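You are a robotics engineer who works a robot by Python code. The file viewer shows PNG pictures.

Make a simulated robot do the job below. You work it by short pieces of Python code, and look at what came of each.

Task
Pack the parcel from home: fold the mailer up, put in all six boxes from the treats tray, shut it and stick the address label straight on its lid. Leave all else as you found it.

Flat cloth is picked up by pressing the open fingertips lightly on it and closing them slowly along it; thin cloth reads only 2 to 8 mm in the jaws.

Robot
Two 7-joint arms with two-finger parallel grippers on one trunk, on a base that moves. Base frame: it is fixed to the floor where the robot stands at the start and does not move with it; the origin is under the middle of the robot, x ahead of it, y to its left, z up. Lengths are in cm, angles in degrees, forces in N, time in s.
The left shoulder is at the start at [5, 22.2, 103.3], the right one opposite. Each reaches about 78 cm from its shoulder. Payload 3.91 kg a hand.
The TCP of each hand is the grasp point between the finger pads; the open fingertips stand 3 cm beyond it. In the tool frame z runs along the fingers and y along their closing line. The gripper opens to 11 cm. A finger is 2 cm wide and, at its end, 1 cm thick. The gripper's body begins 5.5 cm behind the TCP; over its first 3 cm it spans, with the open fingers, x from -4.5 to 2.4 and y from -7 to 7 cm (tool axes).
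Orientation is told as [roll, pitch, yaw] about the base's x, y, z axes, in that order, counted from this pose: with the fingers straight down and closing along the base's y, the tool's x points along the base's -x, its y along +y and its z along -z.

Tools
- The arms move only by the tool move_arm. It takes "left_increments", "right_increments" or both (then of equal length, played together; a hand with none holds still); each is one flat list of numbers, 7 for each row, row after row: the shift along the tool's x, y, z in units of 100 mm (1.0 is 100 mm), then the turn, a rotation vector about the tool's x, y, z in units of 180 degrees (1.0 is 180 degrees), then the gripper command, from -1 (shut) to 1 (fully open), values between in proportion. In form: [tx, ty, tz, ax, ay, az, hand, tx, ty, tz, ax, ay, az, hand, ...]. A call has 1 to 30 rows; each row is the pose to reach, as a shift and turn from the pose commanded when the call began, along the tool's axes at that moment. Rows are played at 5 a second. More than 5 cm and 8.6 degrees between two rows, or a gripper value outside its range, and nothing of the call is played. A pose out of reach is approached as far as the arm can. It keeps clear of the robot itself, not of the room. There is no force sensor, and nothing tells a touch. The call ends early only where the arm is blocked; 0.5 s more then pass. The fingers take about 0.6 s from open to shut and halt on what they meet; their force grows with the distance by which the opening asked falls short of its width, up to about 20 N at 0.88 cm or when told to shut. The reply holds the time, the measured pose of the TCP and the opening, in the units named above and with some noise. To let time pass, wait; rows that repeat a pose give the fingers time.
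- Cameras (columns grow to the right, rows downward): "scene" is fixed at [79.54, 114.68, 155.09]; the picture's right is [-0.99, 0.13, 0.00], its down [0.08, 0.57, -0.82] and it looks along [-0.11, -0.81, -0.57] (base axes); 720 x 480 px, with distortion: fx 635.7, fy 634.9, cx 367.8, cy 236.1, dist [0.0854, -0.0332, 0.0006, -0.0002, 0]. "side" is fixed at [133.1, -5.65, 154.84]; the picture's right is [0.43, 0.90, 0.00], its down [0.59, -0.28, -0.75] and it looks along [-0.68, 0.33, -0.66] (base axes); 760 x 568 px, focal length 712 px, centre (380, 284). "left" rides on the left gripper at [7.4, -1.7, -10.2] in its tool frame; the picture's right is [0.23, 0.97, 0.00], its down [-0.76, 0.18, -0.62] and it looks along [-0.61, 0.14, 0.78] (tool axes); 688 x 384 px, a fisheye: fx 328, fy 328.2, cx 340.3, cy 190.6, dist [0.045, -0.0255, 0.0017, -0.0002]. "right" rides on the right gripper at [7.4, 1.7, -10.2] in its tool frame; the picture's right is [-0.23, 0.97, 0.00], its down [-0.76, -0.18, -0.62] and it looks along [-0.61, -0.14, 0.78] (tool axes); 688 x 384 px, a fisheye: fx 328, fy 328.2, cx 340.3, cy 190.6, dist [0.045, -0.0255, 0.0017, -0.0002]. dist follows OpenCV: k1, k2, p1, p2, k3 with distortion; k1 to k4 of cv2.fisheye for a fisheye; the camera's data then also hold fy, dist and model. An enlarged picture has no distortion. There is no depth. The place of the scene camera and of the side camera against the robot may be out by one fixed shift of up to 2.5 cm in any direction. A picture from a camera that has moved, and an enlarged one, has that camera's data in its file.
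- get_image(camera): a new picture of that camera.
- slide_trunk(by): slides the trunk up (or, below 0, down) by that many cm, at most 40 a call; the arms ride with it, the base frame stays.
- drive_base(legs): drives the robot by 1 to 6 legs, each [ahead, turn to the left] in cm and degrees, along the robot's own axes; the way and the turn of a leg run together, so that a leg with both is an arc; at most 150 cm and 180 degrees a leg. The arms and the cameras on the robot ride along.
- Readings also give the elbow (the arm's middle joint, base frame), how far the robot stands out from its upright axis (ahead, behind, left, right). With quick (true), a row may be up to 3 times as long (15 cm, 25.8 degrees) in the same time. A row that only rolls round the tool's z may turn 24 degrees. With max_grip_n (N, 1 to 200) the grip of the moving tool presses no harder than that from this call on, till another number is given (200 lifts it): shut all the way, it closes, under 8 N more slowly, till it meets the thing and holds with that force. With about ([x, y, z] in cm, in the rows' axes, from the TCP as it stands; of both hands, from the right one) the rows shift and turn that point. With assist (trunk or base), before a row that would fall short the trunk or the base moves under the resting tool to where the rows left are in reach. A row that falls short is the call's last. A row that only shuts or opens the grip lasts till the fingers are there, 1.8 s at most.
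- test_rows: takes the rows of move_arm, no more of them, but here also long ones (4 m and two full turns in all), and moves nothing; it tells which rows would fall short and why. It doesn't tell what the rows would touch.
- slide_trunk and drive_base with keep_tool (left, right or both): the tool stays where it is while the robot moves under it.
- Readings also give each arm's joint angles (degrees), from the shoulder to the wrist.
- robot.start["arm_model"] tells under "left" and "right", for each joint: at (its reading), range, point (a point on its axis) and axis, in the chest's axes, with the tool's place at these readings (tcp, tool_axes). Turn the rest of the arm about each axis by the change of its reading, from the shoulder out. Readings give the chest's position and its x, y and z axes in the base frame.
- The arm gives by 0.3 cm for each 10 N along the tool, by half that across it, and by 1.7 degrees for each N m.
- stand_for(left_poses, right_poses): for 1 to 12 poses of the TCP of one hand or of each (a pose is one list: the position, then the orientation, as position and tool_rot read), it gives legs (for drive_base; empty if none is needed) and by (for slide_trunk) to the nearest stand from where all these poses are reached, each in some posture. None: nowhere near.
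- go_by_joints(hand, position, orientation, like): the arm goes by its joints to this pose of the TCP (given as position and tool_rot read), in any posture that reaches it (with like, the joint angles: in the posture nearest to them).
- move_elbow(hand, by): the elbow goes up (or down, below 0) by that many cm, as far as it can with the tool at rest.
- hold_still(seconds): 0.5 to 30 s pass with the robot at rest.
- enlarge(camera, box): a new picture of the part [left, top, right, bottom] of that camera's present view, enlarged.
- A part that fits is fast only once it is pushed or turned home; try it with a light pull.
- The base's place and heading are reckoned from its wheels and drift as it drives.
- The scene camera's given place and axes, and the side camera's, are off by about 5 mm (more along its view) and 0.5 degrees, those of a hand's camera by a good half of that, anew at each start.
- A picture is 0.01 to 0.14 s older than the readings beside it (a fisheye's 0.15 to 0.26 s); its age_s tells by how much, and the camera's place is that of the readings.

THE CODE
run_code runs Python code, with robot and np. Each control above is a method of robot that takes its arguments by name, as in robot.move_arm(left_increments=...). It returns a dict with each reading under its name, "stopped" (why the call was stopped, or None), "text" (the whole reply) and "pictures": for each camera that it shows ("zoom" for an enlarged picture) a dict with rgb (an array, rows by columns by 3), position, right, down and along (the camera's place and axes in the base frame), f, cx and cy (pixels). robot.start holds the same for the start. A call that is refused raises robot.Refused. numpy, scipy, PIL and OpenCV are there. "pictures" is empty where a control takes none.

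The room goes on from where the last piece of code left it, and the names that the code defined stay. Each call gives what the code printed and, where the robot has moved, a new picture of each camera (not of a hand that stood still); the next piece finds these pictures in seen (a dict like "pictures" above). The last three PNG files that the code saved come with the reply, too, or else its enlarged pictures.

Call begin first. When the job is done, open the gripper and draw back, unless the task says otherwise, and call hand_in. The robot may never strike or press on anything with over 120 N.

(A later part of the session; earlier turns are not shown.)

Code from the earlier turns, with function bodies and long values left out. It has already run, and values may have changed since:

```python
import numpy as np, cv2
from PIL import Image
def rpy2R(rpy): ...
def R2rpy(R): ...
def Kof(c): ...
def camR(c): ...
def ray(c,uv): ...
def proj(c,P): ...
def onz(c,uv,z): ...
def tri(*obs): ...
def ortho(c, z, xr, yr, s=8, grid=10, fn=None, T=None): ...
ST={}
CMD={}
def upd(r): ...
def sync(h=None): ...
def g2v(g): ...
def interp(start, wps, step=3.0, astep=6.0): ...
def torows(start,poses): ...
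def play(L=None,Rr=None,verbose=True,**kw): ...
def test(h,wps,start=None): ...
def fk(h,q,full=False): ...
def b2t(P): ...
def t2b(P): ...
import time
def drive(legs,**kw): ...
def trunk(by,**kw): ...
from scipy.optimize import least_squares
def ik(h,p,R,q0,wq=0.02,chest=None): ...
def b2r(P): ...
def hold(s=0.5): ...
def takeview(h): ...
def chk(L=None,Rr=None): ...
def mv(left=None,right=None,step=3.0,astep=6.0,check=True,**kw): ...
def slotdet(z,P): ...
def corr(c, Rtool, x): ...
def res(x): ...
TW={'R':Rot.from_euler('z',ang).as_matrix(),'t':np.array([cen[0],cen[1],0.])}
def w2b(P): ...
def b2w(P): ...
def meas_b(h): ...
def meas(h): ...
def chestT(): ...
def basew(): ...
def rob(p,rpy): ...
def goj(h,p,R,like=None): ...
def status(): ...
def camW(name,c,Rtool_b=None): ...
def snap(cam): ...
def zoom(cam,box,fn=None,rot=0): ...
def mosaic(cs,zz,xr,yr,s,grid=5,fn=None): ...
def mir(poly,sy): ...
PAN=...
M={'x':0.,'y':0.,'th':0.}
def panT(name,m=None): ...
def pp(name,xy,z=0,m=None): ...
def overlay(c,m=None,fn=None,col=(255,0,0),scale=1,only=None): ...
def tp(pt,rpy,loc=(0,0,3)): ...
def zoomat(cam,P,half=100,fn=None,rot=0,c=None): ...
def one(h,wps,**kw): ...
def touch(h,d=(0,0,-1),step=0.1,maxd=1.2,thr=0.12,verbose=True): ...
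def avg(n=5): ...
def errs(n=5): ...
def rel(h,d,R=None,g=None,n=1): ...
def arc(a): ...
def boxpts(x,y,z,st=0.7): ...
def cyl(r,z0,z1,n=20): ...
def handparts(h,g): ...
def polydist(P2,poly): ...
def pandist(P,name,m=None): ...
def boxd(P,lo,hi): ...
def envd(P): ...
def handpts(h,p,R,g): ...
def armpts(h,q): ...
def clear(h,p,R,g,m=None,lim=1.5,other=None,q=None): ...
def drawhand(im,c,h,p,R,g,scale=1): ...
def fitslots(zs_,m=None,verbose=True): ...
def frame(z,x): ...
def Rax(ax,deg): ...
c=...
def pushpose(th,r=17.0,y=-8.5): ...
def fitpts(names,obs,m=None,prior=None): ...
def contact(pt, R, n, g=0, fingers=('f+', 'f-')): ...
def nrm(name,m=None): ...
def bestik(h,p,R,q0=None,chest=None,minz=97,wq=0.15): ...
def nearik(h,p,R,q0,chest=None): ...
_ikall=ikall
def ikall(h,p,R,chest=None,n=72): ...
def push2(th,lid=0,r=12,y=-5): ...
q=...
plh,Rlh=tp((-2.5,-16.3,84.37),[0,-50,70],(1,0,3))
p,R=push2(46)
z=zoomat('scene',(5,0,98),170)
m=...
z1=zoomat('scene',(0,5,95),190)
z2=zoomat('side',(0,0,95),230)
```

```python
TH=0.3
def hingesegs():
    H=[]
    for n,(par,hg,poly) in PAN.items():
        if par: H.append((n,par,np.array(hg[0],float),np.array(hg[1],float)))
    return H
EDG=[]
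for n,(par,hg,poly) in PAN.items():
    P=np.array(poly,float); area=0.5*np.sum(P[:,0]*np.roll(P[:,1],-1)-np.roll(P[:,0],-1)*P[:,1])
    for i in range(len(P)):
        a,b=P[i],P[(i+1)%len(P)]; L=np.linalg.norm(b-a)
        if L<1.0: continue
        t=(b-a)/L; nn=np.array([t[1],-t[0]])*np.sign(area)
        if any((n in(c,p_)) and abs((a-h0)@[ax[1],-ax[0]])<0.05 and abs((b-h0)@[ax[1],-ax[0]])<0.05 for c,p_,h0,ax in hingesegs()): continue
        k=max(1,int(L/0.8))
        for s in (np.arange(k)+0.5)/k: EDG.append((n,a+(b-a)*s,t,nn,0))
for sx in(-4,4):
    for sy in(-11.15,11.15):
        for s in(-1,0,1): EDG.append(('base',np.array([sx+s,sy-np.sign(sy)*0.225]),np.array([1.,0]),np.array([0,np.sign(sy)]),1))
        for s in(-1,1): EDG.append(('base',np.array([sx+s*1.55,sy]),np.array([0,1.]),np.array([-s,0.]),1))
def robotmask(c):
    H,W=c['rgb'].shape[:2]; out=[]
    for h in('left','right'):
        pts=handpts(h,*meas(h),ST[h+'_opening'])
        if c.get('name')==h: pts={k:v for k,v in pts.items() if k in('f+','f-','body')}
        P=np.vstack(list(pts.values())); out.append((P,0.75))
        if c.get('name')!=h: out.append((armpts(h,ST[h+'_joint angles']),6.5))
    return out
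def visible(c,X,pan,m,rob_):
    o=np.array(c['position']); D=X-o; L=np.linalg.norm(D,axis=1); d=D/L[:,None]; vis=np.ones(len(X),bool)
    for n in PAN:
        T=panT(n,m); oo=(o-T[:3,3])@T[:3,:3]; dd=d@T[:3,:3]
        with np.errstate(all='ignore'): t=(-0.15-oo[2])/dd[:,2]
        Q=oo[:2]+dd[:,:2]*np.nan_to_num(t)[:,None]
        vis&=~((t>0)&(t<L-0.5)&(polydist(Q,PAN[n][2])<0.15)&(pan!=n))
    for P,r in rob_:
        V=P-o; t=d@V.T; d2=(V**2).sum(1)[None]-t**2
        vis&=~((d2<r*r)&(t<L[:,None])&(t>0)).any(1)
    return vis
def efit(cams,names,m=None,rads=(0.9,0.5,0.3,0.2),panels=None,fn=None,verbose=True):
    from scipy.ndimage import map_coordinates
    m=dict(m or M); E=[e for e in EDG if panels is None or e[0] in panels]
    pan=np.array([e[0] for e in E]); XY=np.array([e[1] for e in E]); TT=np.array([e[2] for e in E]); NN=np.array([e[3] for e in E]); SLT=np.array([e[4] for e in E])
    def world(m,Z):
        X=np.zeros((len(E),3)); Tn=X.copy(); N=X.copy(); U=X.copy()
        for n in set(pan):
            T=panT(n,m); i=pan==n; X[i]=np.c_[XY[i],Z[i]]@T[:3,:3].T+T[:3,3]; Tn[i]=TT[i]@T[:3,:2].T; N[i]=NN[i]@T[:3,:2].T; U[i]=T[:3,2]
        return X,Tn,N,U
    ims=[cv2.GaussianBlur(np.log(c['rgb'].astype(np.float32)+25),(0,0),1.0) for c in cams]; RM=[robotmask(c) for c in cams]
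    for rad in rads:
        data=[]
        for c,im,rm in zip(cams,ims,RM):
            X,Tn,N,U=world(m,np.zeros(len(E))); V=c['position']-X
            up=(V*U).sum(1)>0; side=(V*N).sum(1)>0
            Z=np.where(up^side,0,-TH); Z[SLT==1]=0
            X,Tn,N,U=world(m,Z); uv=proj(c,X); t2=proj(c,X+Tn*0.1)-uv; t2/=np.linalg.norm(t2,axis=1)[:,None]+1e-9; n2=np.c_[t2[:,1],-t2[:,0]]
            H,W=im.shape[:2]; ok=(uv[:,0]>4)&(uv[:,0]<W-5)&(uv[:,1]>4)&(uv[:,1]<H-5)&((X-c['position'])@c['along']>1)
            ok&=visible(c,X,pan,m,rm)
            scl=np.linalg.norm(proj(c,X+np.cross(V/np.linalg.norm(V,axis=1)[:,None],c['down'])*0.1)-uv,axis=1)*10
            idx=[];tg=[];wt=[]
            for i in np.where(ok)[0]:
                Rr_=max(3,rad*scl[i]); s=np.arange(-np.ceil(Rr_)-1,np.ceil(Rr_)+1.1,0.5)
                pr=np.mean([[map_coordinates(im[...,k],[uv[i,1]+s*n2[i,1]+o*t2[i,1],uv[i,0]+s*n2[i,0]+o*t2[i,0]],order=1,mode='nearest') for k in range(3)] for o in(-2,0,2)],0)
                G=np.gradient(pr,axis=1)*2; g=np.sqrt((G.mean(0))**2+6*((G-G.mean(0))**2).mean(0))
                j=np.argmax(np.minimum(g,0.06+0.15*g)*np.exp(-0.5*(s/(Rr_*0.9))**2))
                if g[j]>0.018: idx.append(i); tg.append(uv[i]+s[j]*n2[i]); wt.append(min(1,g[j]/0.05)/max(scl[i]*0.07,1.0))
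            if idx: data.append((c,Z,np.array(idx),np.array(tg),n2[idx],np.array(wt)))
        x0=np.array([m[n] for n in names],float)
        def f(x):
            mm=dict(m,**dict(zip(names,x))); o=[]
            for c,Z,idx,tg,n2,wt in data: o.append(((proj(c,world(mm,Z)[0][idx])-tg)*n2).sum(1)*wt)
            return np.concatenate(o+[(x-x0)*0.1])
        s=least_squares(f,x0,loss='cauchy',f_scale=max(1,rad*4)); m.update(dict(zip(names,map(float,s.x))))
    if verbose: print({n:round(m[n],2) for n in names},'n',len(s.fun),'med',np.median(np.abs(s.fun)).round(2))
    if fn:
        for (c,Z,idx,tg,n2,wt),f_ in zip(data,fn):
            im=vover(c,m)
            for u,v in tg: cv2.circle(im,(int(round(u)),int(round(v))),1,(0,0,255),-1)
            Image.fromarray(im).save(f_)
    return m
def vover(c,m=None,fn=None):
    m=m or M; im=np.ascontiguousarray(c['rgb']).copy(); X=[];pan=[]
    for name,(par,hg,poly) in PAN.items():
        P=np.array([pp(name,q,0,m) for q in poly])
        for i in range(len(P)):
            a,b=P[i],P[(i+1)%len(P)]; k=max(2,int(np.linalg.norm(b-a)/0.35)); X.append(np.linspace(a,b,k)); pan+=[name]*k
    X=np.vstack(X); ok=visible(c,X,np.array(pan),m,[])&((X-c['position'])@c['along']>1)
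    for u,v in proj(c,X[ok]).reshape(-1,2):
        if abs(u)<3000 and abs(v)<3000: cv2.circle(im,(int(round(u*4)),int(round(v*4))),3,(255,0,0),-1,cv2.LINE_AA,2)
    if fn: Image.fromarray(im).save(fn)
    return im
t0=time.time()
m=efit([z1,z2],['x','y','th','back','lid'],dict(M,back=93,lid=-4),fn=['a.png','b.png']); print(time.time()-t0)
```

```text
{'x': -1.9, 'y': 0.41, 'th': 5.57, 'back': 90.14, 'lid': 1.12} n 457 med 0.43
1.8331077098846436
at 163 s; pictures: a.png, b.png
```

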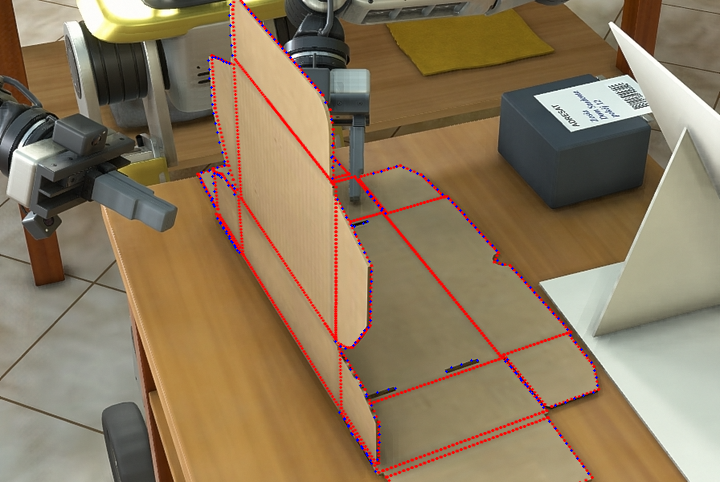

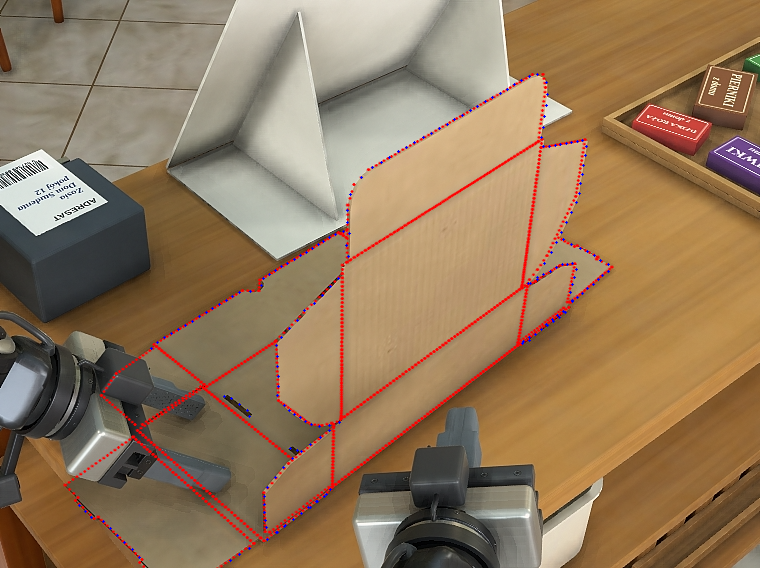

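```python
M.update(m)
mv(left=[rel('left',[0,0,1],n=2),rel('left',[-3,-2,8]),((-22,-24,104),rpy2R([0,-15,55]),11)])
c=pp('tuck',(31.3,0),-0.15); print(c)
Rg=rpy2R([0,0,90+M['th']])
print(nearik('right',c+[0,0,10],Rg,ST['right_joint angles']),bestik('right',c,Rg))
mv(right=[rel('right',[6,-4,4]),((24,-10,112),rpy2R([0,-30,110]),5),((16,-4,120),Rg,5),(c+[0,0,10],Rg,5)])
hold(0.5); status()
z1=zoomat('scene',(0,5,100),200); z2=zoomat('side',(0,0,95),230)
M.update(efit([z1,z2],['x','y','th','back','lid'],fn=['a.png','b.png']))
```

```text
left hand would fall short: row 7, 8, 9, 10, 11, 12 (row 7: joint 4 at its end (1 is at the shoulder); short by 2.6 cm and 5.0 degrees; another posture of the arm reaches the last pose; with assist the robot looks for a place from which the rows are in reach)
Traceback (most recent call last):
  File "code47", line 3, in <module>
    mv(left=[rel('left',[0,0,1],n=2),rel('left',[-3,-2,8]),((-22,-24,104),rpy2R([0,-15,55]),11)])
    ~~^^^^^^^^^^^^^^^^^^^^^^^^^^^^^^^^^^^^^^^^^^^^^^^^^^^^^^^^^^^^^^^^^^^^^^^^^^^^^^^^^^^^^^^^^^^
  File "code22", line 14, in mv
    if not ok: print(t); raise RuntimeError('not in reach, nothing moved')
                         ^^^^^^^^^^^^^^^^^^^^^^^^^^^^^^^^^^^^^^^^^^^^^^^^^
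RuntimeError: not in reach, nothing moved
at 163 s; pictures: scene, side
```

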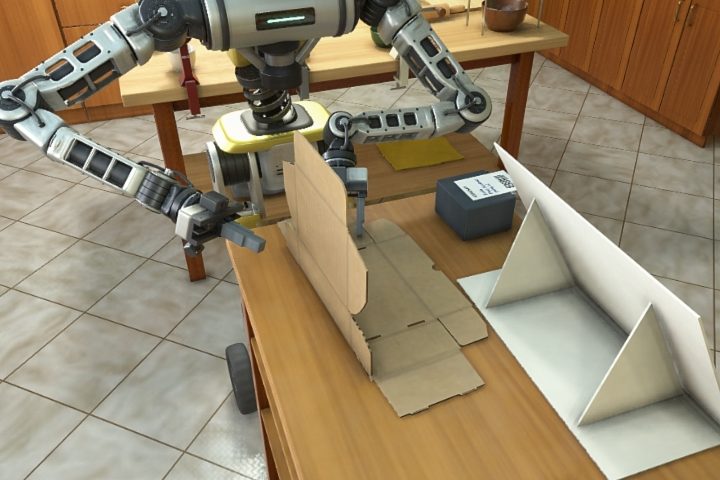

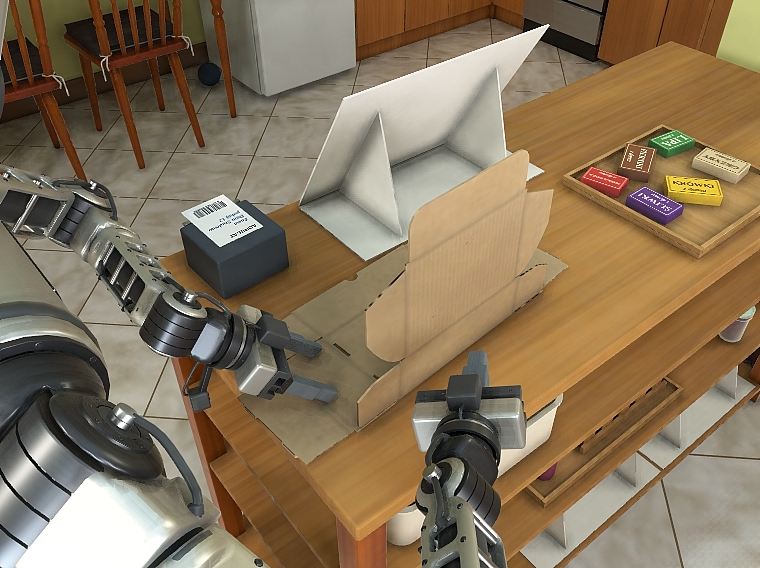

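```python
mv(left=[rel('left',[0,0,1],n=2),rel('left',[-2,0,6],R=rpy2R([0,-35,70])),((-20,-18,105),rpy2R([0,-10,55]),11)])
c=pp('tuck',(31.3,0),-0.15); print(c)
Rg=rpy2R([0,0,90+M['th']])
print(nearik('right',c+[0,0,10],Rg,ST['right_joint angles']),bestik('right',c,Rg))
mv(right=[rel('right',[6,-2,4]),((22,-6,110),rpy2R([0,-25,110]),5),((16,-2,118),Rg,5),(c+[0,0,9],Rg,5)])
hold(0.5); status()
z1=zoomat('scene',(0,5,100),200); z2=zoomat('side',(0,0,95),230)
M.update(efit([z1,z2],['x','y','th','back','lid'],fn=['a.png','b.png']))
```

```text
[  5.38   1.12 108.05]
(array([ 108.72,    8.48,  -86.4 ,   46.47,   99.43, -107.21,   36.55]), array([ 22.3 , -20.54, 128.21]), np.float64(7.789248530950729)) (array([ 111.38,   11.61, -114.  ,   59.19,  117.9 ,  -85.13,   38.44]), array([ 24.1 , -20.81, 128.56]), np.float64(29.866864060737754))
left p [-19.9  -17.95 105.09] rpy [-0.2 -9.9 55. ] open 10.97 err [0.1  0.05 0.09] J [72.0, 50.9, -57.3, 125.7, 85.8, -103.3, 33.0] elb [-47. -32. 113.]
right p [  5.47   1.14 116.78] rpy [-0.2  0.1 95.7] open 5.01 err [ 0.09  0.02 -0.27] J [111.5, 9.0, -95.7, 48.0, 107.4, -102.6, 36.2] elb [ 23. -21. 129.]
base [ -1.26 -54.89  92.37] chest z 118.3 t 171.5
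{'x': -1.89, 'y': 0.37, 'th': 5.56, 'back': 90.07, 'lid': 1.21} n 338 med 0.42
at 171 s; pictures: scene, right, left, side, a.png, b.png
```

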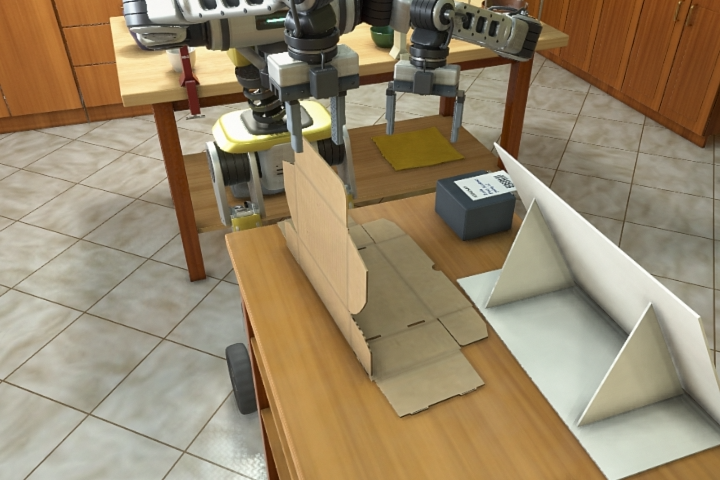

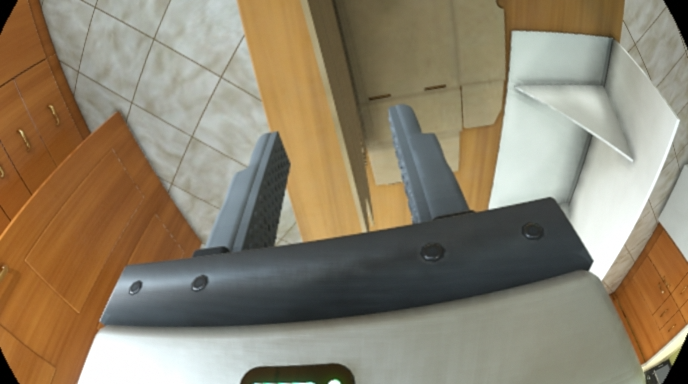

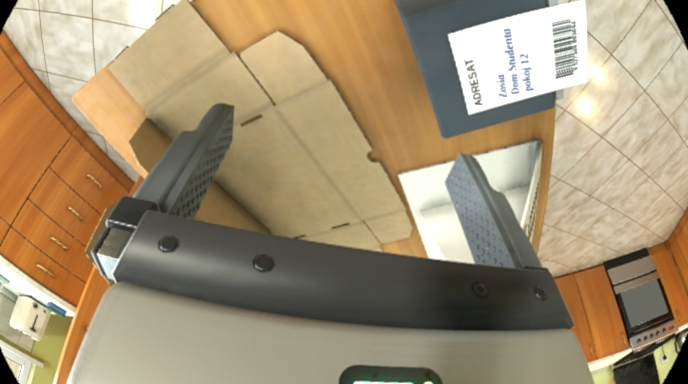

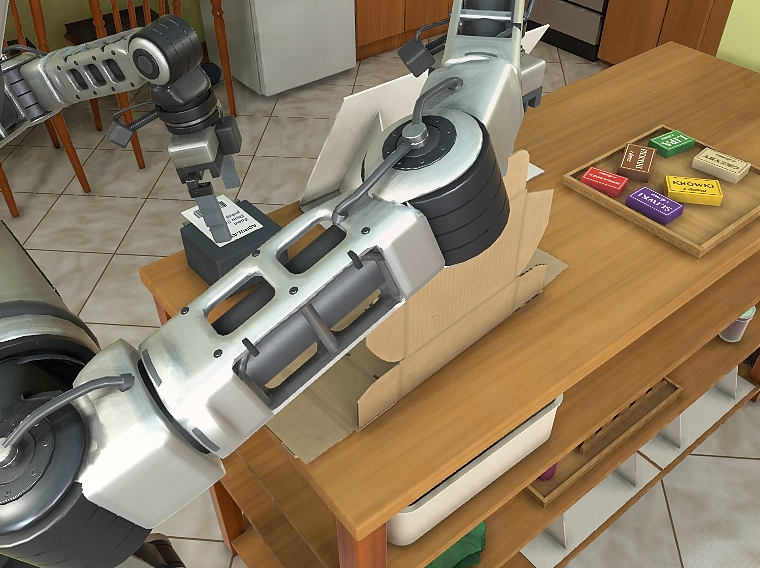

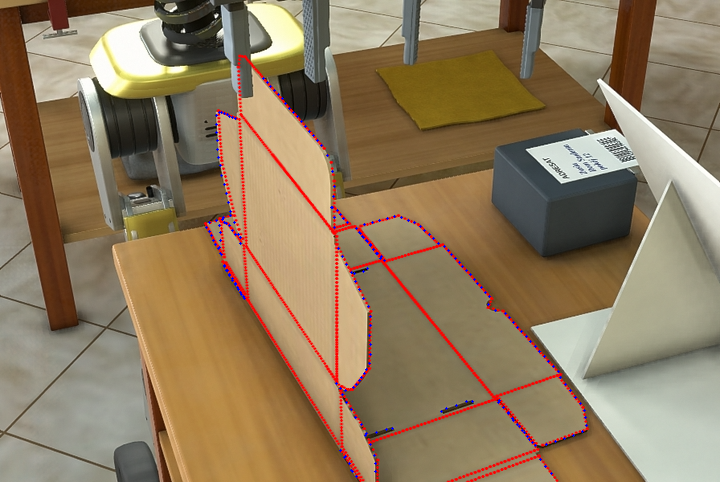

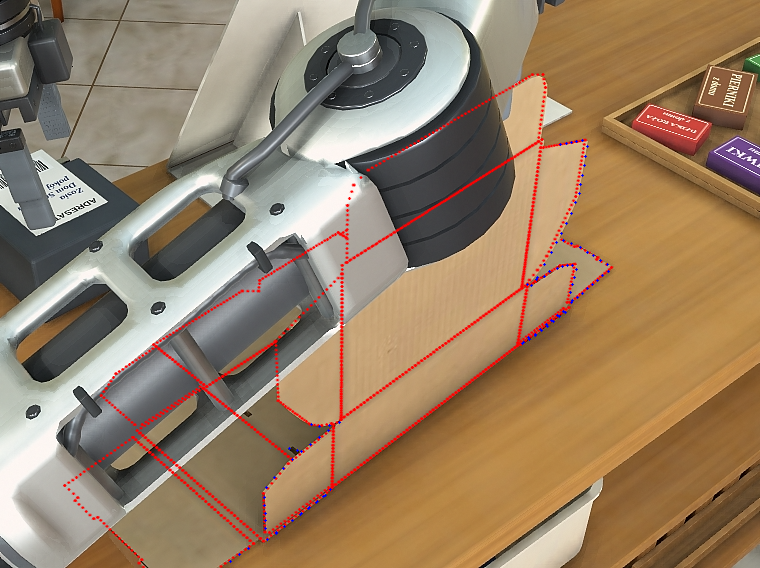

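```python
def mpts(m):
    out=[]
    for n,(par,hg,poly) in PAN.items():
        P=np.array([pp(n,q,0,m) for q in poly]); out+=[np.linspace(P[i],P[(i+1)%len(P)],6) for i in range(len(P))]
    return np.vstack(out)
def carry(h,poses,m0=None):
    # hand poses that keep the present hand-to-mailer relation
    m0=m0 or M; T0=panT('base',m0); p,R,_=CMD[h]; out=[]
    for x,y,th in poses:
        D=panT('base',dict(m0,x=x,y=y,th=th))@np.linalg.inv(T0); out.append((D[:3,:3]@p+D[:3,3],D[:3,:3]@R))
    return out
path=[tuple(v) for v in np.r_[np.linspace((M['x'],M['y'],M['th']),(7,-15,10),8)[1:],np.linspace((7,-15,10),(7,-16,90),17)[1:],[(6,-16.5,90),(5,-17,90)]]]
for x,y,th in path[::3]:
    m=dict(M,x=x,y=y,th=th); e=envd(mpts(m)); print(round(th),{k:round(float(v),1) for k,v in e.items() if k!='table'},clear('left',*meas('left'),11,m,3))
mv(right=[(c+[0,0,0.3],Rg,4)])
mv(right=[(None,None,0,3)],max_grip_n=15); hold(0.5)
print(ST['right_opening'])
W=carry('right',path); print(chk(Rr=interp(CMD['right'],W)))
mv(right=W[:7],step=1.5); hold(0.5)
M.update(x=7,y=-15,th=10)
z1=zoomat('scene',(5,-12,95),180)
M.update(efit([z1],['x','y','th','back','lid'],rads=(1.5,0.9,0.5,0.3),fn=['a.png']))
```

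```text
6 {'block': 8.8, 'boardbase': 1.9, 'board': 2.5} []
8 {'block': 11.7, 'boardbase': 5.4, 'board': 6.0} []
10 {'block': 14.2, 'boardbase': 9.7, 'board': 10.3} []
25 {'block': 11.1, 'boardbase': 7.9, 'board': 8.5} []
40 {'block': 8.9, 'boardbase': 4.2, 'board': 4.7} []
55 {'block': 5.1, 'boardbase': 5.2, 'board': 5.7} []
70 {'block': 3.5, 'boardbase': 4.5, 'board': 4.9} []
85 {'block': 3.7, 'boardbase': 9.9, 'board': 9.9} []
90 {'block': 2.0, 'boardbase': 13.1, 'board': 13.1} []
0.26
(True, 'every row is in reach')
{'x': 6.48, 'y': -15.1, 'th': 10.01, 'back': 88.29, 'lid': 2.34} n 249 med 0.41
at 178 s; pictures: scene, right, side, a.png
```

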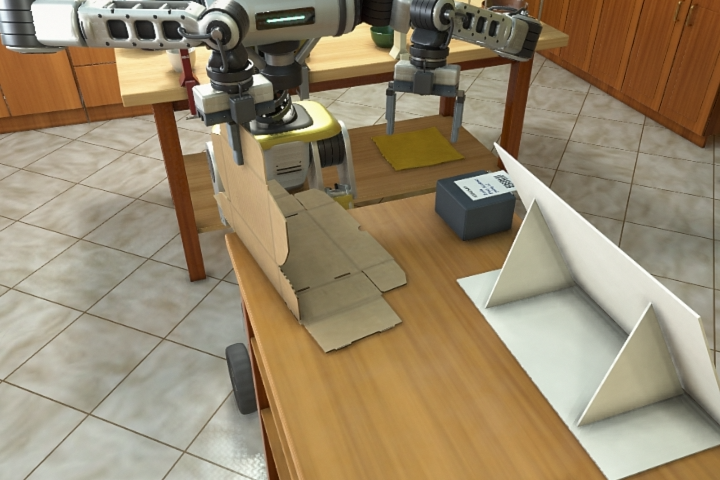

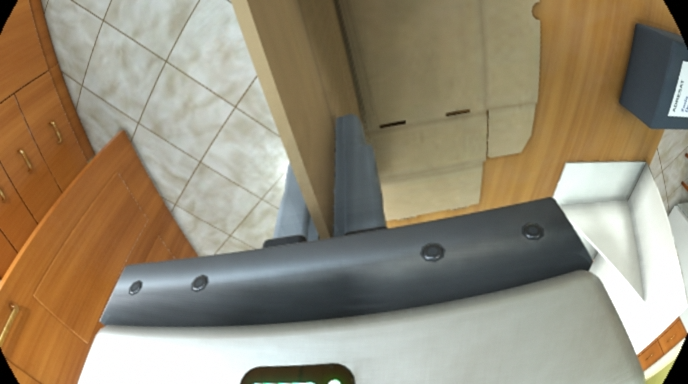

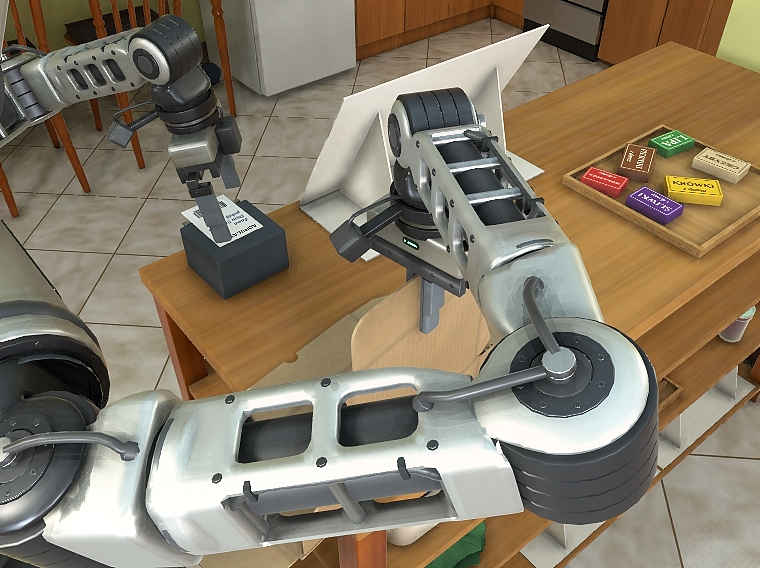

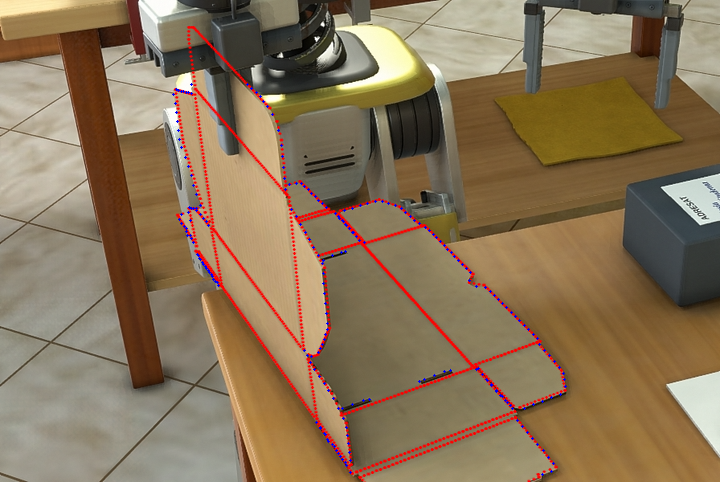

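```python
path=[tuple(v) for v in np.r_[np.linspace((M['x'],M['y'],M['th']),(7,-16,90),21)[1:],np.linspace((7,-16,90),(5.3,-20.7,90),5)[1:]]]
mv(right=carry('right',path),step=1.5); hold(0.5)
M.update(x=5.3,y=-20.7,th=90)
mv(right=[(None,None,4,3),rel('right',[0,0,9])])
z1=zoomat('scene',(5,-18,95),180); z2=zoomat('side',(5,-18,93),250)
M.update(efit([z1,z2],['x','y','th','back','lid'],rads=(1.5,0.9,0.5,0.3),fn=['a.png','b.png']))
status()
```

```text
{'x': 5.32, 'y': -19.93, 'th': 90.05, 'back': 90.71, 'lid': -1.06} n 311 med 0.51
left p [-19.9  -17.95 105.08] rpy [-0.2 -9.9 55. ] open 10.97 err [0.1  0.05 0.08] J [72.0, 51.0, -57.4, 125.7, 85.8, -103.3, 32.9] elb [-46. -32. 113.]
right p [  5.32 -12.7  117.2 ] rpy [   0.1    0.4 -179.4] open 3.97 err [ 0.07  0.17 -0.15] J [113.6, 26.0, -86.9, 93.4, 112.3, -102.1, -18.1] elb [ 31. -23. 129.]
base [ -1.26 -54.89  92.37] chest z 118.41 t 186.1
at 186 s; pictures: scene, right, side, a.png, b.png
```

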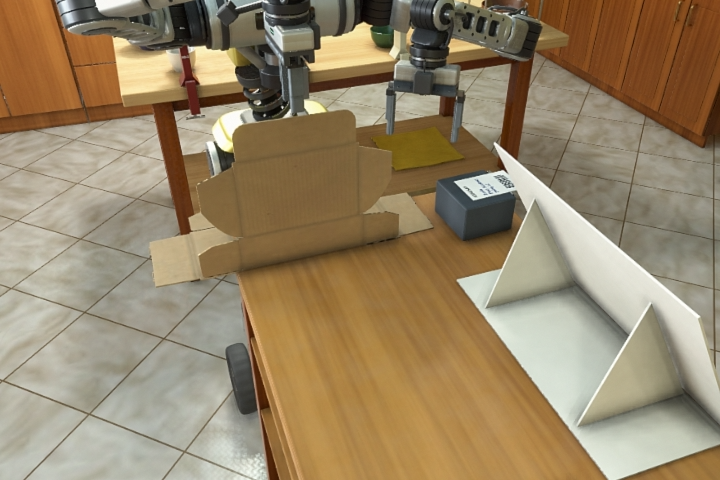

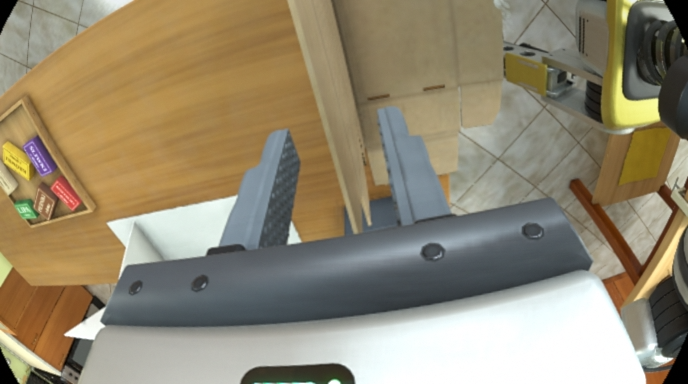

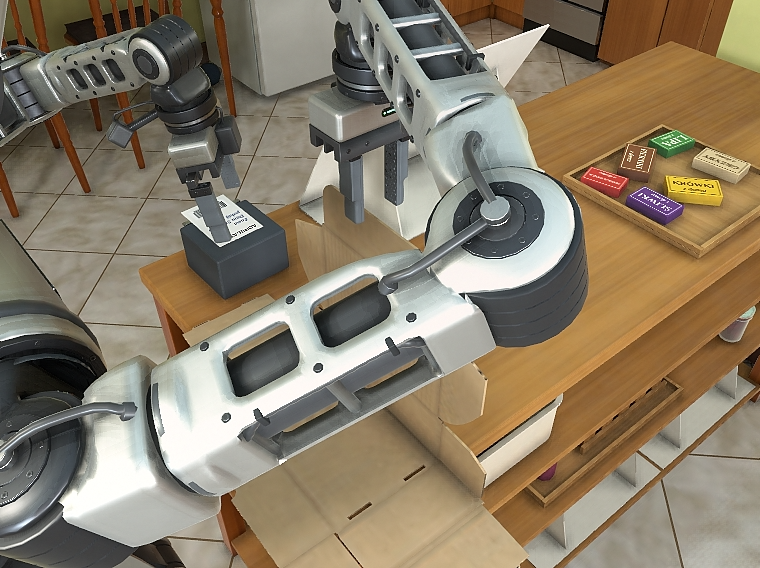

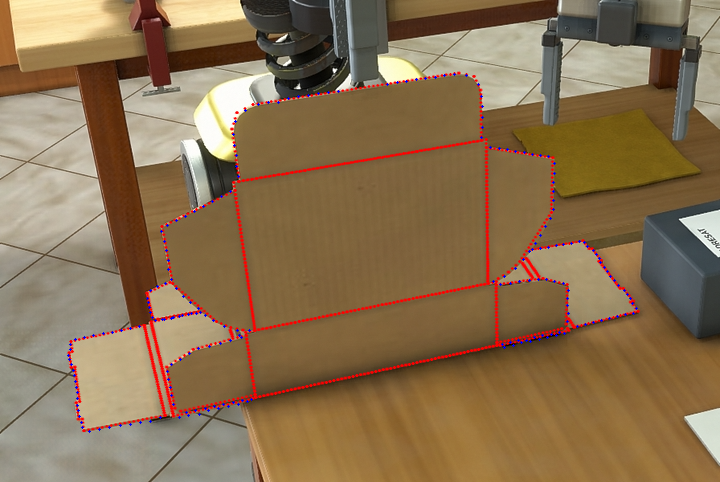

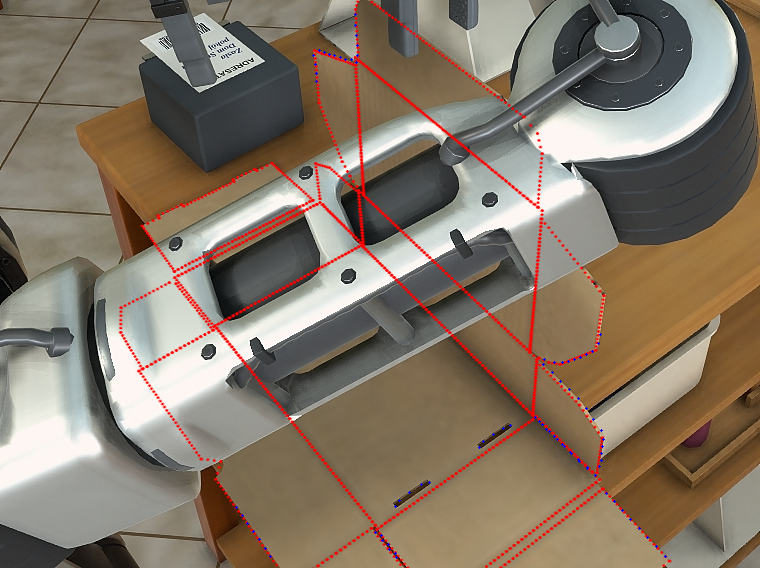

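```python
def drive(legs,**kw):
    r=upd(robot.drive_base(legs=legs,**kw)); sync()
    print('stopped',r['stopped'],'base W',basew(),'out',ST['stands out'])
    return r
mv(right=[rel('right',[0,0,3]),((22,-20,119),rpy2R([0,0,130]),11)],left=[((-18,-20,117),rpy2R([0,-5,60]))])
drive([[-4,0],[0,24],[-10,0],[0,-26.4]])
mv(left=[((-12,-33,110),rpy2R([0,-12,55]))],right=[((22,-33,110),rpy2R([0,-12,125]))]); hold(0.8)
status()
def relocal(mh,mref):
    # mh: mailer as the hand cameras see it in the assumed W; mref: true
    D=panT('base',mh)@np.linalg.inv(panT('base',mref))
    TW['t']=TW['t']+TW['R']@np.array([D[0,3],D[1,3],0]); TW['R']=TW['R']@D[:3,:3]; sync()
z1=zoomat('scene',(5,-18,95),180); z2=zoomat('side',(5,-18,93),250)
M.update(efit([z1,z2],['x','y','th','back','lid']))
zl=zoomat('left',(5,-20,86),130); zr=zoomat('right',(5,-20,86),130)
mh=efit([zl,zr],['x','y','th','back','lid'],rads=(1.5,0.9,0.5,0.3,0.2),fn=['a.png','b.png'])
efit([zl],['x','y','th','back','lid'],mh); efit([zr],['x','y','th','back','lid'],mh);
```

```text
stopped None base W [  3.53 -66.91  89.67] out [39.8, 29.3, 48.7, 53.0]
left p [-11.96 -33.1  109.9 ] rpy [  0.3 -12.   55.2] open 10.97 err [ 0.04 -0.1  -0.1 ] J [98.1, 53.2, -76.0, 130.4, 98.8, -93.9, 43.8] elb [-41. -43. 122.]
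right p [ 21.91 -32.99 109.86] rpy [  0.  -11.7 125.2] open 10.97 err [-0.09  0.01 -0.14] J [112.6, 60.3, -92.4, 130.6, 102.9, -86.2, 35.6] elb [ 51. -47. 125.]
base [  3.53 -66.91  89.67] chest z 118.62 t 195.0
{'x': 5.32, 'y': -19.96, 'th': 89.93, 'back': 89.74, 'lid': 0.84} n 316 med 0.49
{'x': 5.03, 'y': -19.91, 'th': 90.08, 'back': 91.86, 'lid': 2.56} n 229 med 0.4
{'x': 5.01, 'y': -19.91, 'th': 90.02, 'back': 94.41, 'lid': -5.35} n 126 med 0.38
{'x': 5.08, 'y': -19.93, 'th': 90.21, 'back': 91.63, 'lid': 2.26} n 107 med 0.36
at 195 s; pictures: scene, right, left, side, a.png, b.png
```

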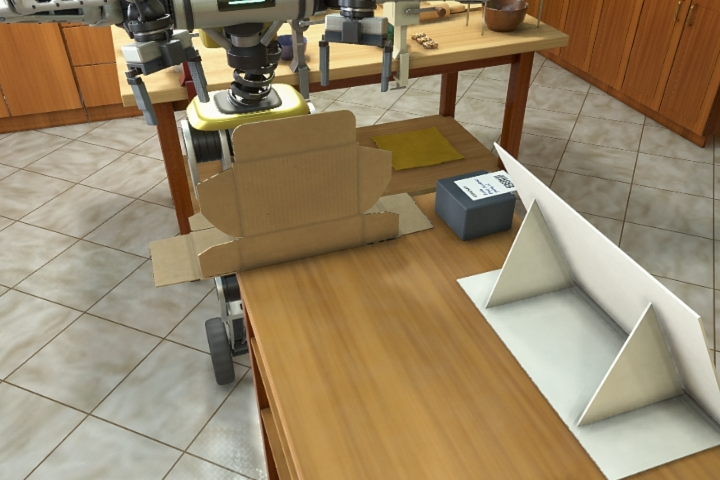

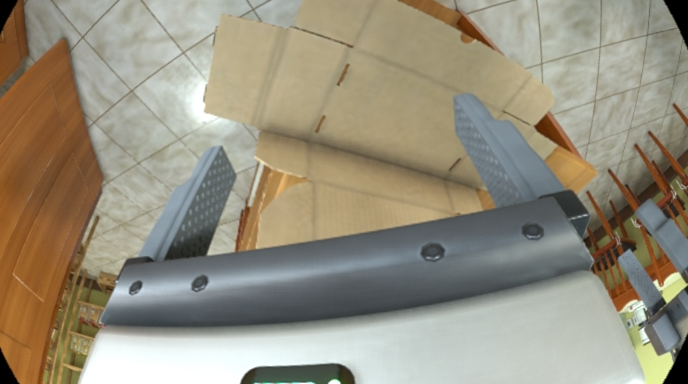

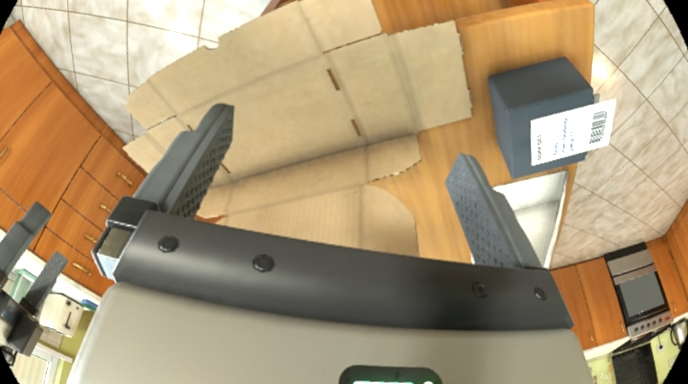

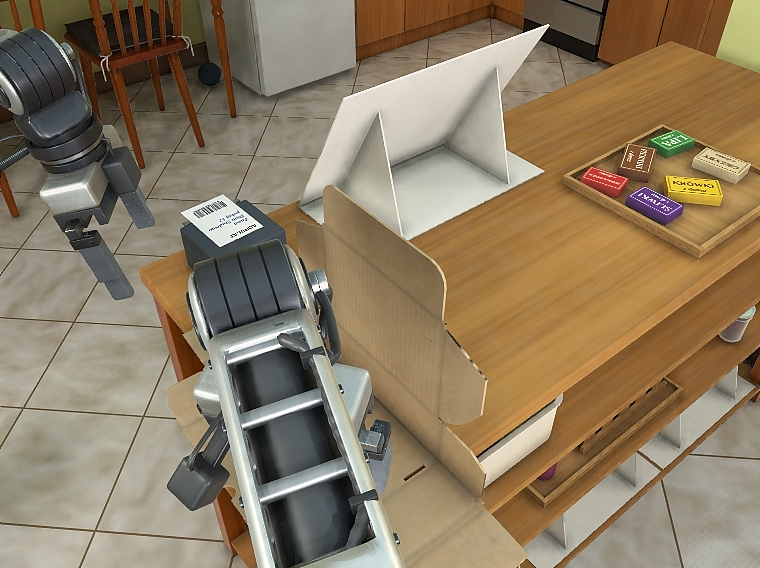

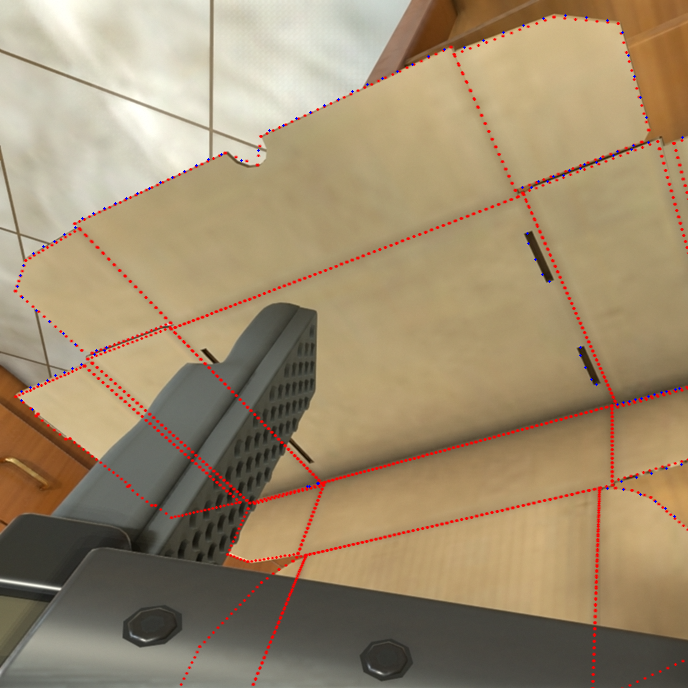

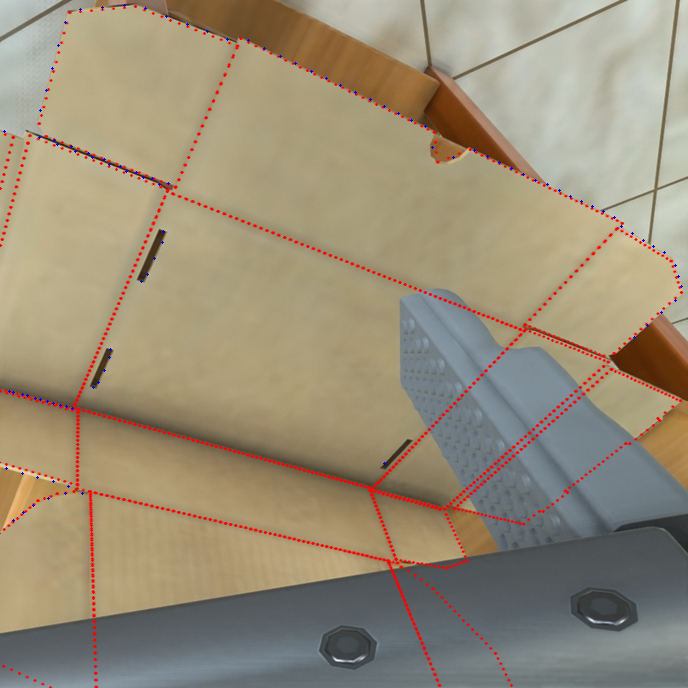

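```python
relocal(mh,M); M.update(back=90.2,lid=1)
def checkpath(h,items,other=None,lim=1.0,skip=(),q=None):
    q=np.array(ST[h+'_joint angles']) if q is None else q
    for tag,p,R,g,m in items:
        q2,e,mg=nearik(h,p,R,q)
        if q2 is None: print(tag,'unreachable'); continue
        q=q2; print(tag,p.round(1),q.round(0),'mg',round(mg),'elb',e.round(0),[x for x in clear(h,p,R,g,m,lim,other=other,q=q) if not any(s in x for s in skip)])
plh,Rlh=tp((-17,-19.5,84.37),[0,-10,0],(1,0,3))
def lerp(a,b,t): return np.array(a,float)*(1-t)+np.array(b,float)*t
def pushF(th,r=5.8,y=2.5):
    m=dict(M,front=th); t=np.clip(th/125,0,1.1)
    R=frame(lerp([-0.5,0.85,-0.02],[-0.3,0.3,-0.9],t),lerp([0.2,0,-1],[0.3,-0.9,-0.3],t))
    return contact(pp('front',(-7.55-r,y),-0.3,m),R,nrm('front',m)),R
checkpath('right',[(th,*pushF(th),0,dict(M,front=th)) for th in(-10,0,15,30,60,90,110,130)],other=(plh,Rlh,8))
checkpath('left',[(th,plh,Rlh,8,dict(M,front=th)) for th in(0,90,130)],lim=2,skip=('table','inL','spL'))
```

```text
-10 [  4.4 -35.7  82. ] [  53.   18. -138.  103.  -59.  -91.  115.] mg 9 elb [ 34. -41. 100.] ['f+-front 0.0', 'f--front 0.0']
0 [  4.2 -36.   82.9] [  54.   18. -138.  105.  -58.  -92.  113.] mg 9 elb [ 34. -40. 100.] ['f+-front 0.1', 'f--front 0.0']
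15 [  4.1 -36.1  84.7] [  58.   20. -137.  114.  -51.  -89.  111.] mg 10 elb [ 35. -39. 102.] ['f+-front 0.3', 'f--front 0.0']
30 [  4.1 -35.7  86.6] [  63.   23. -134.  122.  -41.  -84.  108.] mg 13 elb [ 36. -38. 105.] ['f+-front 0.3', 'f--front 0.0']
60 [  3.9 -33.7  89.9] [  76.   26. -126.  132.  -11.  -73.  106.] mg 12 elb [ 38. -36. 111.] ['f+-front 0.5', 'f--front 0.0']
90 [  3.7 -30.6  91.8] [  89.   27. -118.  128.   26.  -59.  100.] mg 16 elb [ 38. -35. 117.] ['f+-front 0.5', 'f--front 0.0']
110 [  3.5 -28.2  92.1] [  93.   25. -114.  120.   48.  -53.   90.] mg 24 elb [ 37. -35. 119.] ['f+-front 0.4', 'f--front 0.0']
130 [  3.3 -26.   91.6] [  93.   22. -112.  110.   66.  -53.   78.] mg 34 elb [ 36. -34. 119.] ['f+-front 0.4', 'f--front 0.0']
0 [-16.5 -19.5  87.5] [ 74.  45. -91.  89.  87. -71. -47.] mg 44 elb [-38. -41. 113.] ['f+-outL 1.6', 'f--outL 1.6']
90 [-16.5 -19.5  87.5] [ 74.  45. -91.  89.  87. -71. -47.] mg 44 elb [-38. -41. 113.] ['f+-outL 1.6', 'f--outL 1.6']
130 [-16.5 -19.5  87.5] [ 74.  45. -91.  89.  87. -71. -47.] mg 44 elb [-38. -41. 113.] ['f+-outL 1.6', 'f--outL 1.6']
at 195 s; pictures: none, as the robot has not moved
```

```python
mv(left=[(plh+[0,-3,12],Rlh,8),(plh+[0,0,3],Rlh),(plh+[0,0,0.4],Rlh),(plh+[0,0,-0.55],Rlh,None,4)])
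p,R=pushF(-10)
mv(right=[((14,-38,100),frame((-0.4,0.5,-0.75),(0.2,-0.7,-0.7)),0),(p+[2,-4.5,7],R),(p+[2,-4.5,0],R),(p,R)])
status()
mv(right=[pushF(t) for t in np.arange(-5,121,5)]); hold(0.7)
zl=zoomat('left',(0,-25,88),150); 
m=efit([zl],['x','y','th','front'],dict(M,front=120),fn=['a.png'])
mv(right=[pushF(t) for t in np.arange(115,49,-5)]); hold(0.7)
zl=zoomat('left',(0,-25,88),150); z2=zoomat('side',(5,-22,88),200)
m=efit([zl,z2],['x','y','th','front'],dict(m,front=82),rads=(1.5,0.9,0.5,0.3),fn=['b.png','c.png'])
status()
```

```text
right hand would fall short: row 3, 4, 5, 6, 7, 8, 9, 10, 11, 12, 13, 14, 15, 16, 17, 18, 19, 20 (row 3: joint 4 at its end (1 is at the shoulder); short by 1.0 cm and 2.0 degrees; another posture of the arm reaches the last pose; with assist the robot looks for a place from which the rows are in reach)
Traceback (most recent call last):
  File "code53", line 4, in <module>
    mv(right=[((14,-38,100),frame((-0.4,0.5,-0.75),(0.2,-0.7,-0.7)),0),(p+[2,-4.5,7],R),(p+[2,-4.5,0],R),(p,R)])
    ~~^^^^^^^^^^^^^^^^^^^^^^^^^^^^^^^^^^^^^^^^^^^^^^^^^^^^^^^^^^^^^^^^^^^^^^^^^^^^^^^^^^^^^^^^^^^^^^^^^^^^^^^^^^
  File "code22", line 14, in mv
    if not ok: print(t); raise RuntimeError('not in reach, nothing moved')
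                         ^^^^^^^^^^^^^^^^^^^^^^^^^^^^^^^^^^^^^^^^^^^^^^^^^
RuntimeError: not in reach, nothing moved
at 199 s; pictures: scene, left, side
```

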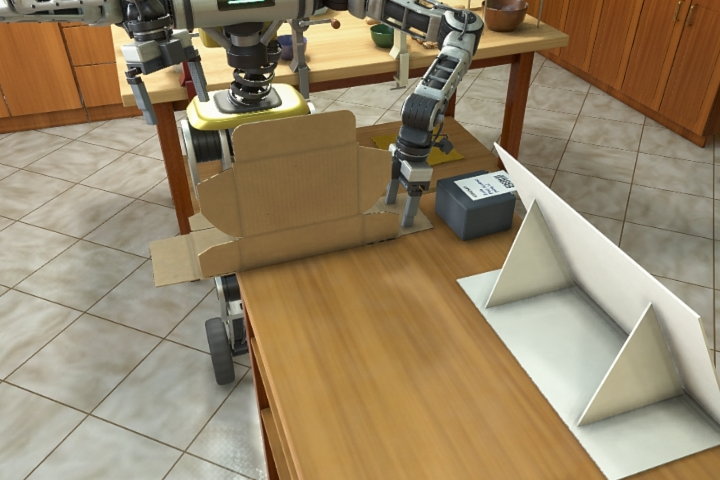

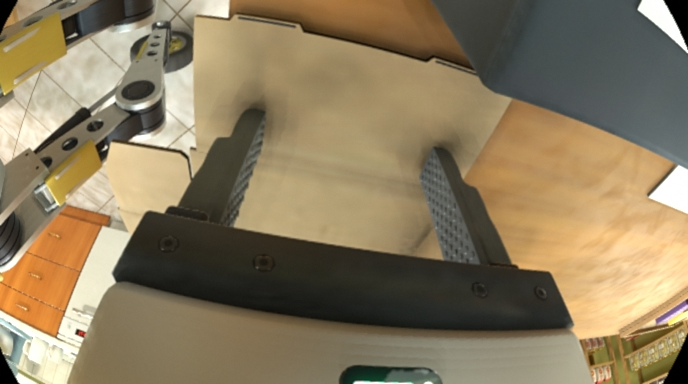

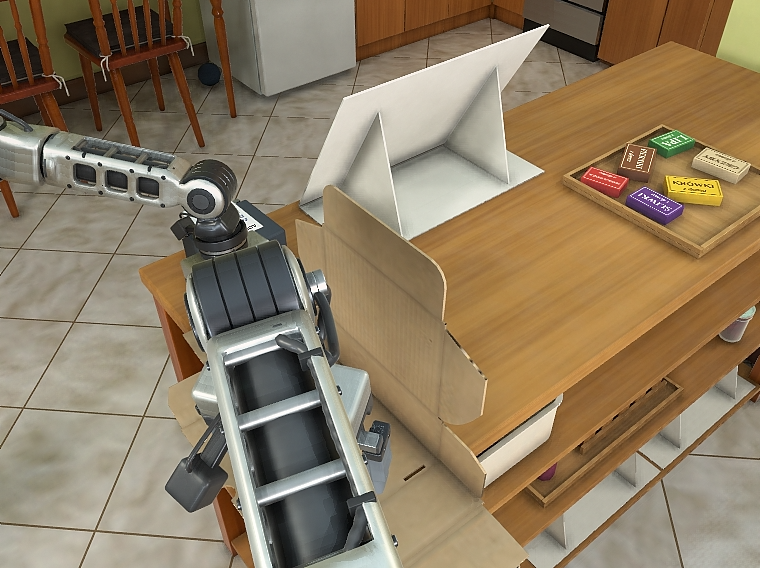

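```python
p,R=pushF(-10)
mv(right=[((10,-33,98),rpy2R([0,-12,120]),0),((6,-35,92),frame((-0.35,0.55,-0.7),(0.2,-0.7,-0.7))),(p+[1,-4.5,5],R),(p+[1,-4.5,0],R),(p,R)])
status()
mv(right=[pushF(t) for t in np.arange(-5,121,5)]); hold(0.7)
zl=zoomat('left',(0,-25,88),150); z2=zoomat('side',(5,-22,88),200)
m=efit([zl,z2],['x','y','th','front'],dict(M,front=120),fn=['a.png'])
mv(right=[pushF(t) for t in np.arange(115,49,-5)]); hold(0.7)
zl=zoomat('left',(0,-25,88),150); z2=zoomat('side',(5,-22,88),200)
m=efit([zl,z2],['x','y','th','front'],dict(m,front=82),rads=(1.5,0.9,0.5,0.3),fn=['b.png','c.png'])
status()
```

```text
right hand would fall short: row 18, 19, 20, 21, 22, 23, 24 (row 18: the arm would meet the robot's body; short by 0.4 cm and 2.0 degrees; another posture of the arm reaches the last pose; with assist the robot looks for a place from which the rows are in reach)
Traceback (most recent call last):
  File "code54", line 3, in <module>
    mv(right=[((10,-33,98),rpy2R([0,-12,120]),0),((6,-35,92),frame((-0.35,0.55,-0.7),(0.2,-0.7,-0.7))),(p+[1,-4.5,5],R),(p+[1,-4.5,0],R),(p,R)])
    ~~^^^^^^^^^^^^^^^^^^^^^^^^^^^^^^^^^^^^^^^^^^^^^^^^^^^^^^^^^^^^^^^^^^^^^^^^^^^^^^^^^^^^^^^^^^^^^^^^^^^^^^^^^^^^^^^^^^^^^^^^^^^^^^^^^^^^^^^^^^
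  File "code22", line 14, in mv
    if not ok: print(t); raise RuntimeError('not in reach, nothing moved')
                         ^^^^^^^^^^^^^^^^^^^^^^^^^^^^^^^^^^^^^^^^^^^^^^^^^
RuntimeError: not in reach, nothing moved
at 199 s; pictures: scene, side
```

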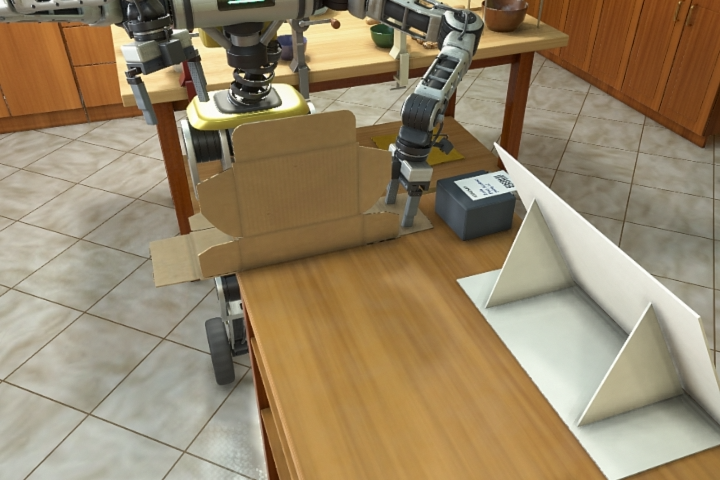

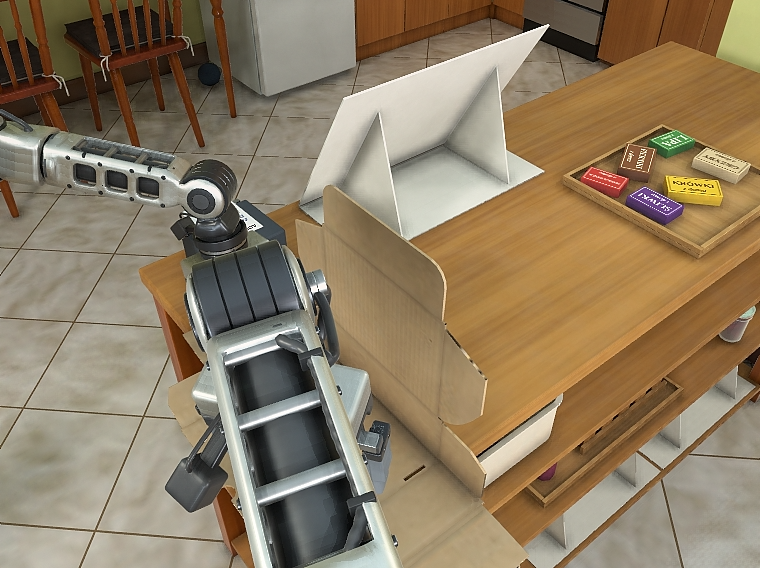

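```python
def pushF(th,r=5.8,y=2.5):
    m=dict(M,front=th); t=np.clip((th-20)/105,0,1.1)
    R=frame(lerp([-0.5,0.75,-0.42],[-0.3,0.3,-0.9],t),lerp([0.2,0,-1],[0.3,-0.9,-0.3],t))
    return contact(pp('front',(-7.55-r,y),-0.3,m),R,nrm('front',m)),R
p,R=pushF(-14)
print(clear('right',p,R,0,M,1), clear('right',p+[0.5,-3.2,0],R,0,M,1), clear('right',p+[0.5,-3.2,4],R,0,M,1))
mv(right=[((10,-33,98),rpy2R([0,-12,120]),0),((6,-35,92),frame((-0.35,0.55,-0.7),(0.2,-0.7,-0.7))),(p+[0.5,-3.2,5],R),(p+[0.5,-3.2,0],R),(p,R)])
status()
mv(right=[pushF(t) for t in np.arange(-10,121,5)]); hold(0.7)
zl=zoomat('left',(0,-25,88),150); z2=zoomat('side',(5,-22,88),200)
m=efit([zl,z2],['x','y','th','front'],dict(M,front=120),fn=['a.png'])
mv(right=[pushF(t) for t in np.arange(115,49,-5)]); hold(0.7)
zl=zoomat('left',(0,-25,88),150); z2=zoomat('side',(5,-22,88),200)
m=efit([zl,z2],['x','y','th','front'],dict(m,front=82),rads=(1.5,0.9,0.5,0.3),fn=['b.png','c.png'])
status()
```

```text
['f+-front 0.5', 'f--front 0.3'] [] []
left p [-16.47 -19.61  87.43] rpy [ -0.  -10.2  -0.1] open 7.99 err [ 0.06 -0.11  0.48] J [71.8, 45.4, -87.1, 88.7, 85.1, -72.7, -47.6] elb [-38. -41. 111.]
right p [  4.58 -35.49  83.04] rpy [-20.5 -63.9 146.1] open 0.0 err [-0.1   0.08  0.07] J [54.4, 30.3, -122.9, 120.6, -36.2, -70.5, 93.6] elb [ 39. -42. 102.]
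base [  3.7  -66.96  89.52] chest z 118.59 t 203.9
{'x': 5.29, 'y': -20.12, 'th': 90.18, 'front': 120.0} n 22 med 0.41
{'x': 4.25, 'y': -21.28, 'th': 90.09, 'front': 91.89} n 96 med 1.16
left p [-16.35 -19.41  87.38] rpy [ -0.  -10.3  -0.3] open 7.96 err [0.18 0.09 0.43] J [71.9, 45.2, -87.0, 88.5, 85.1, -72.7, -47.7] elb [-38. -41. 111.]
right p [  3.93 -34.39  89.58] rpy [ -3.7 -54.1 129.7] open 0.0 err [-0.06  0.04  0.17] J [66.2, 31.2, -114.2, 133.1, -5.9, -71.7, 86.8] elb [ 40. -39. 107.]
base [  3.7  -66.96  89.52] chest z 118.43 t 214.4
at 214 s; pictures: scene, right, side, a.png, b.png, c.png
```

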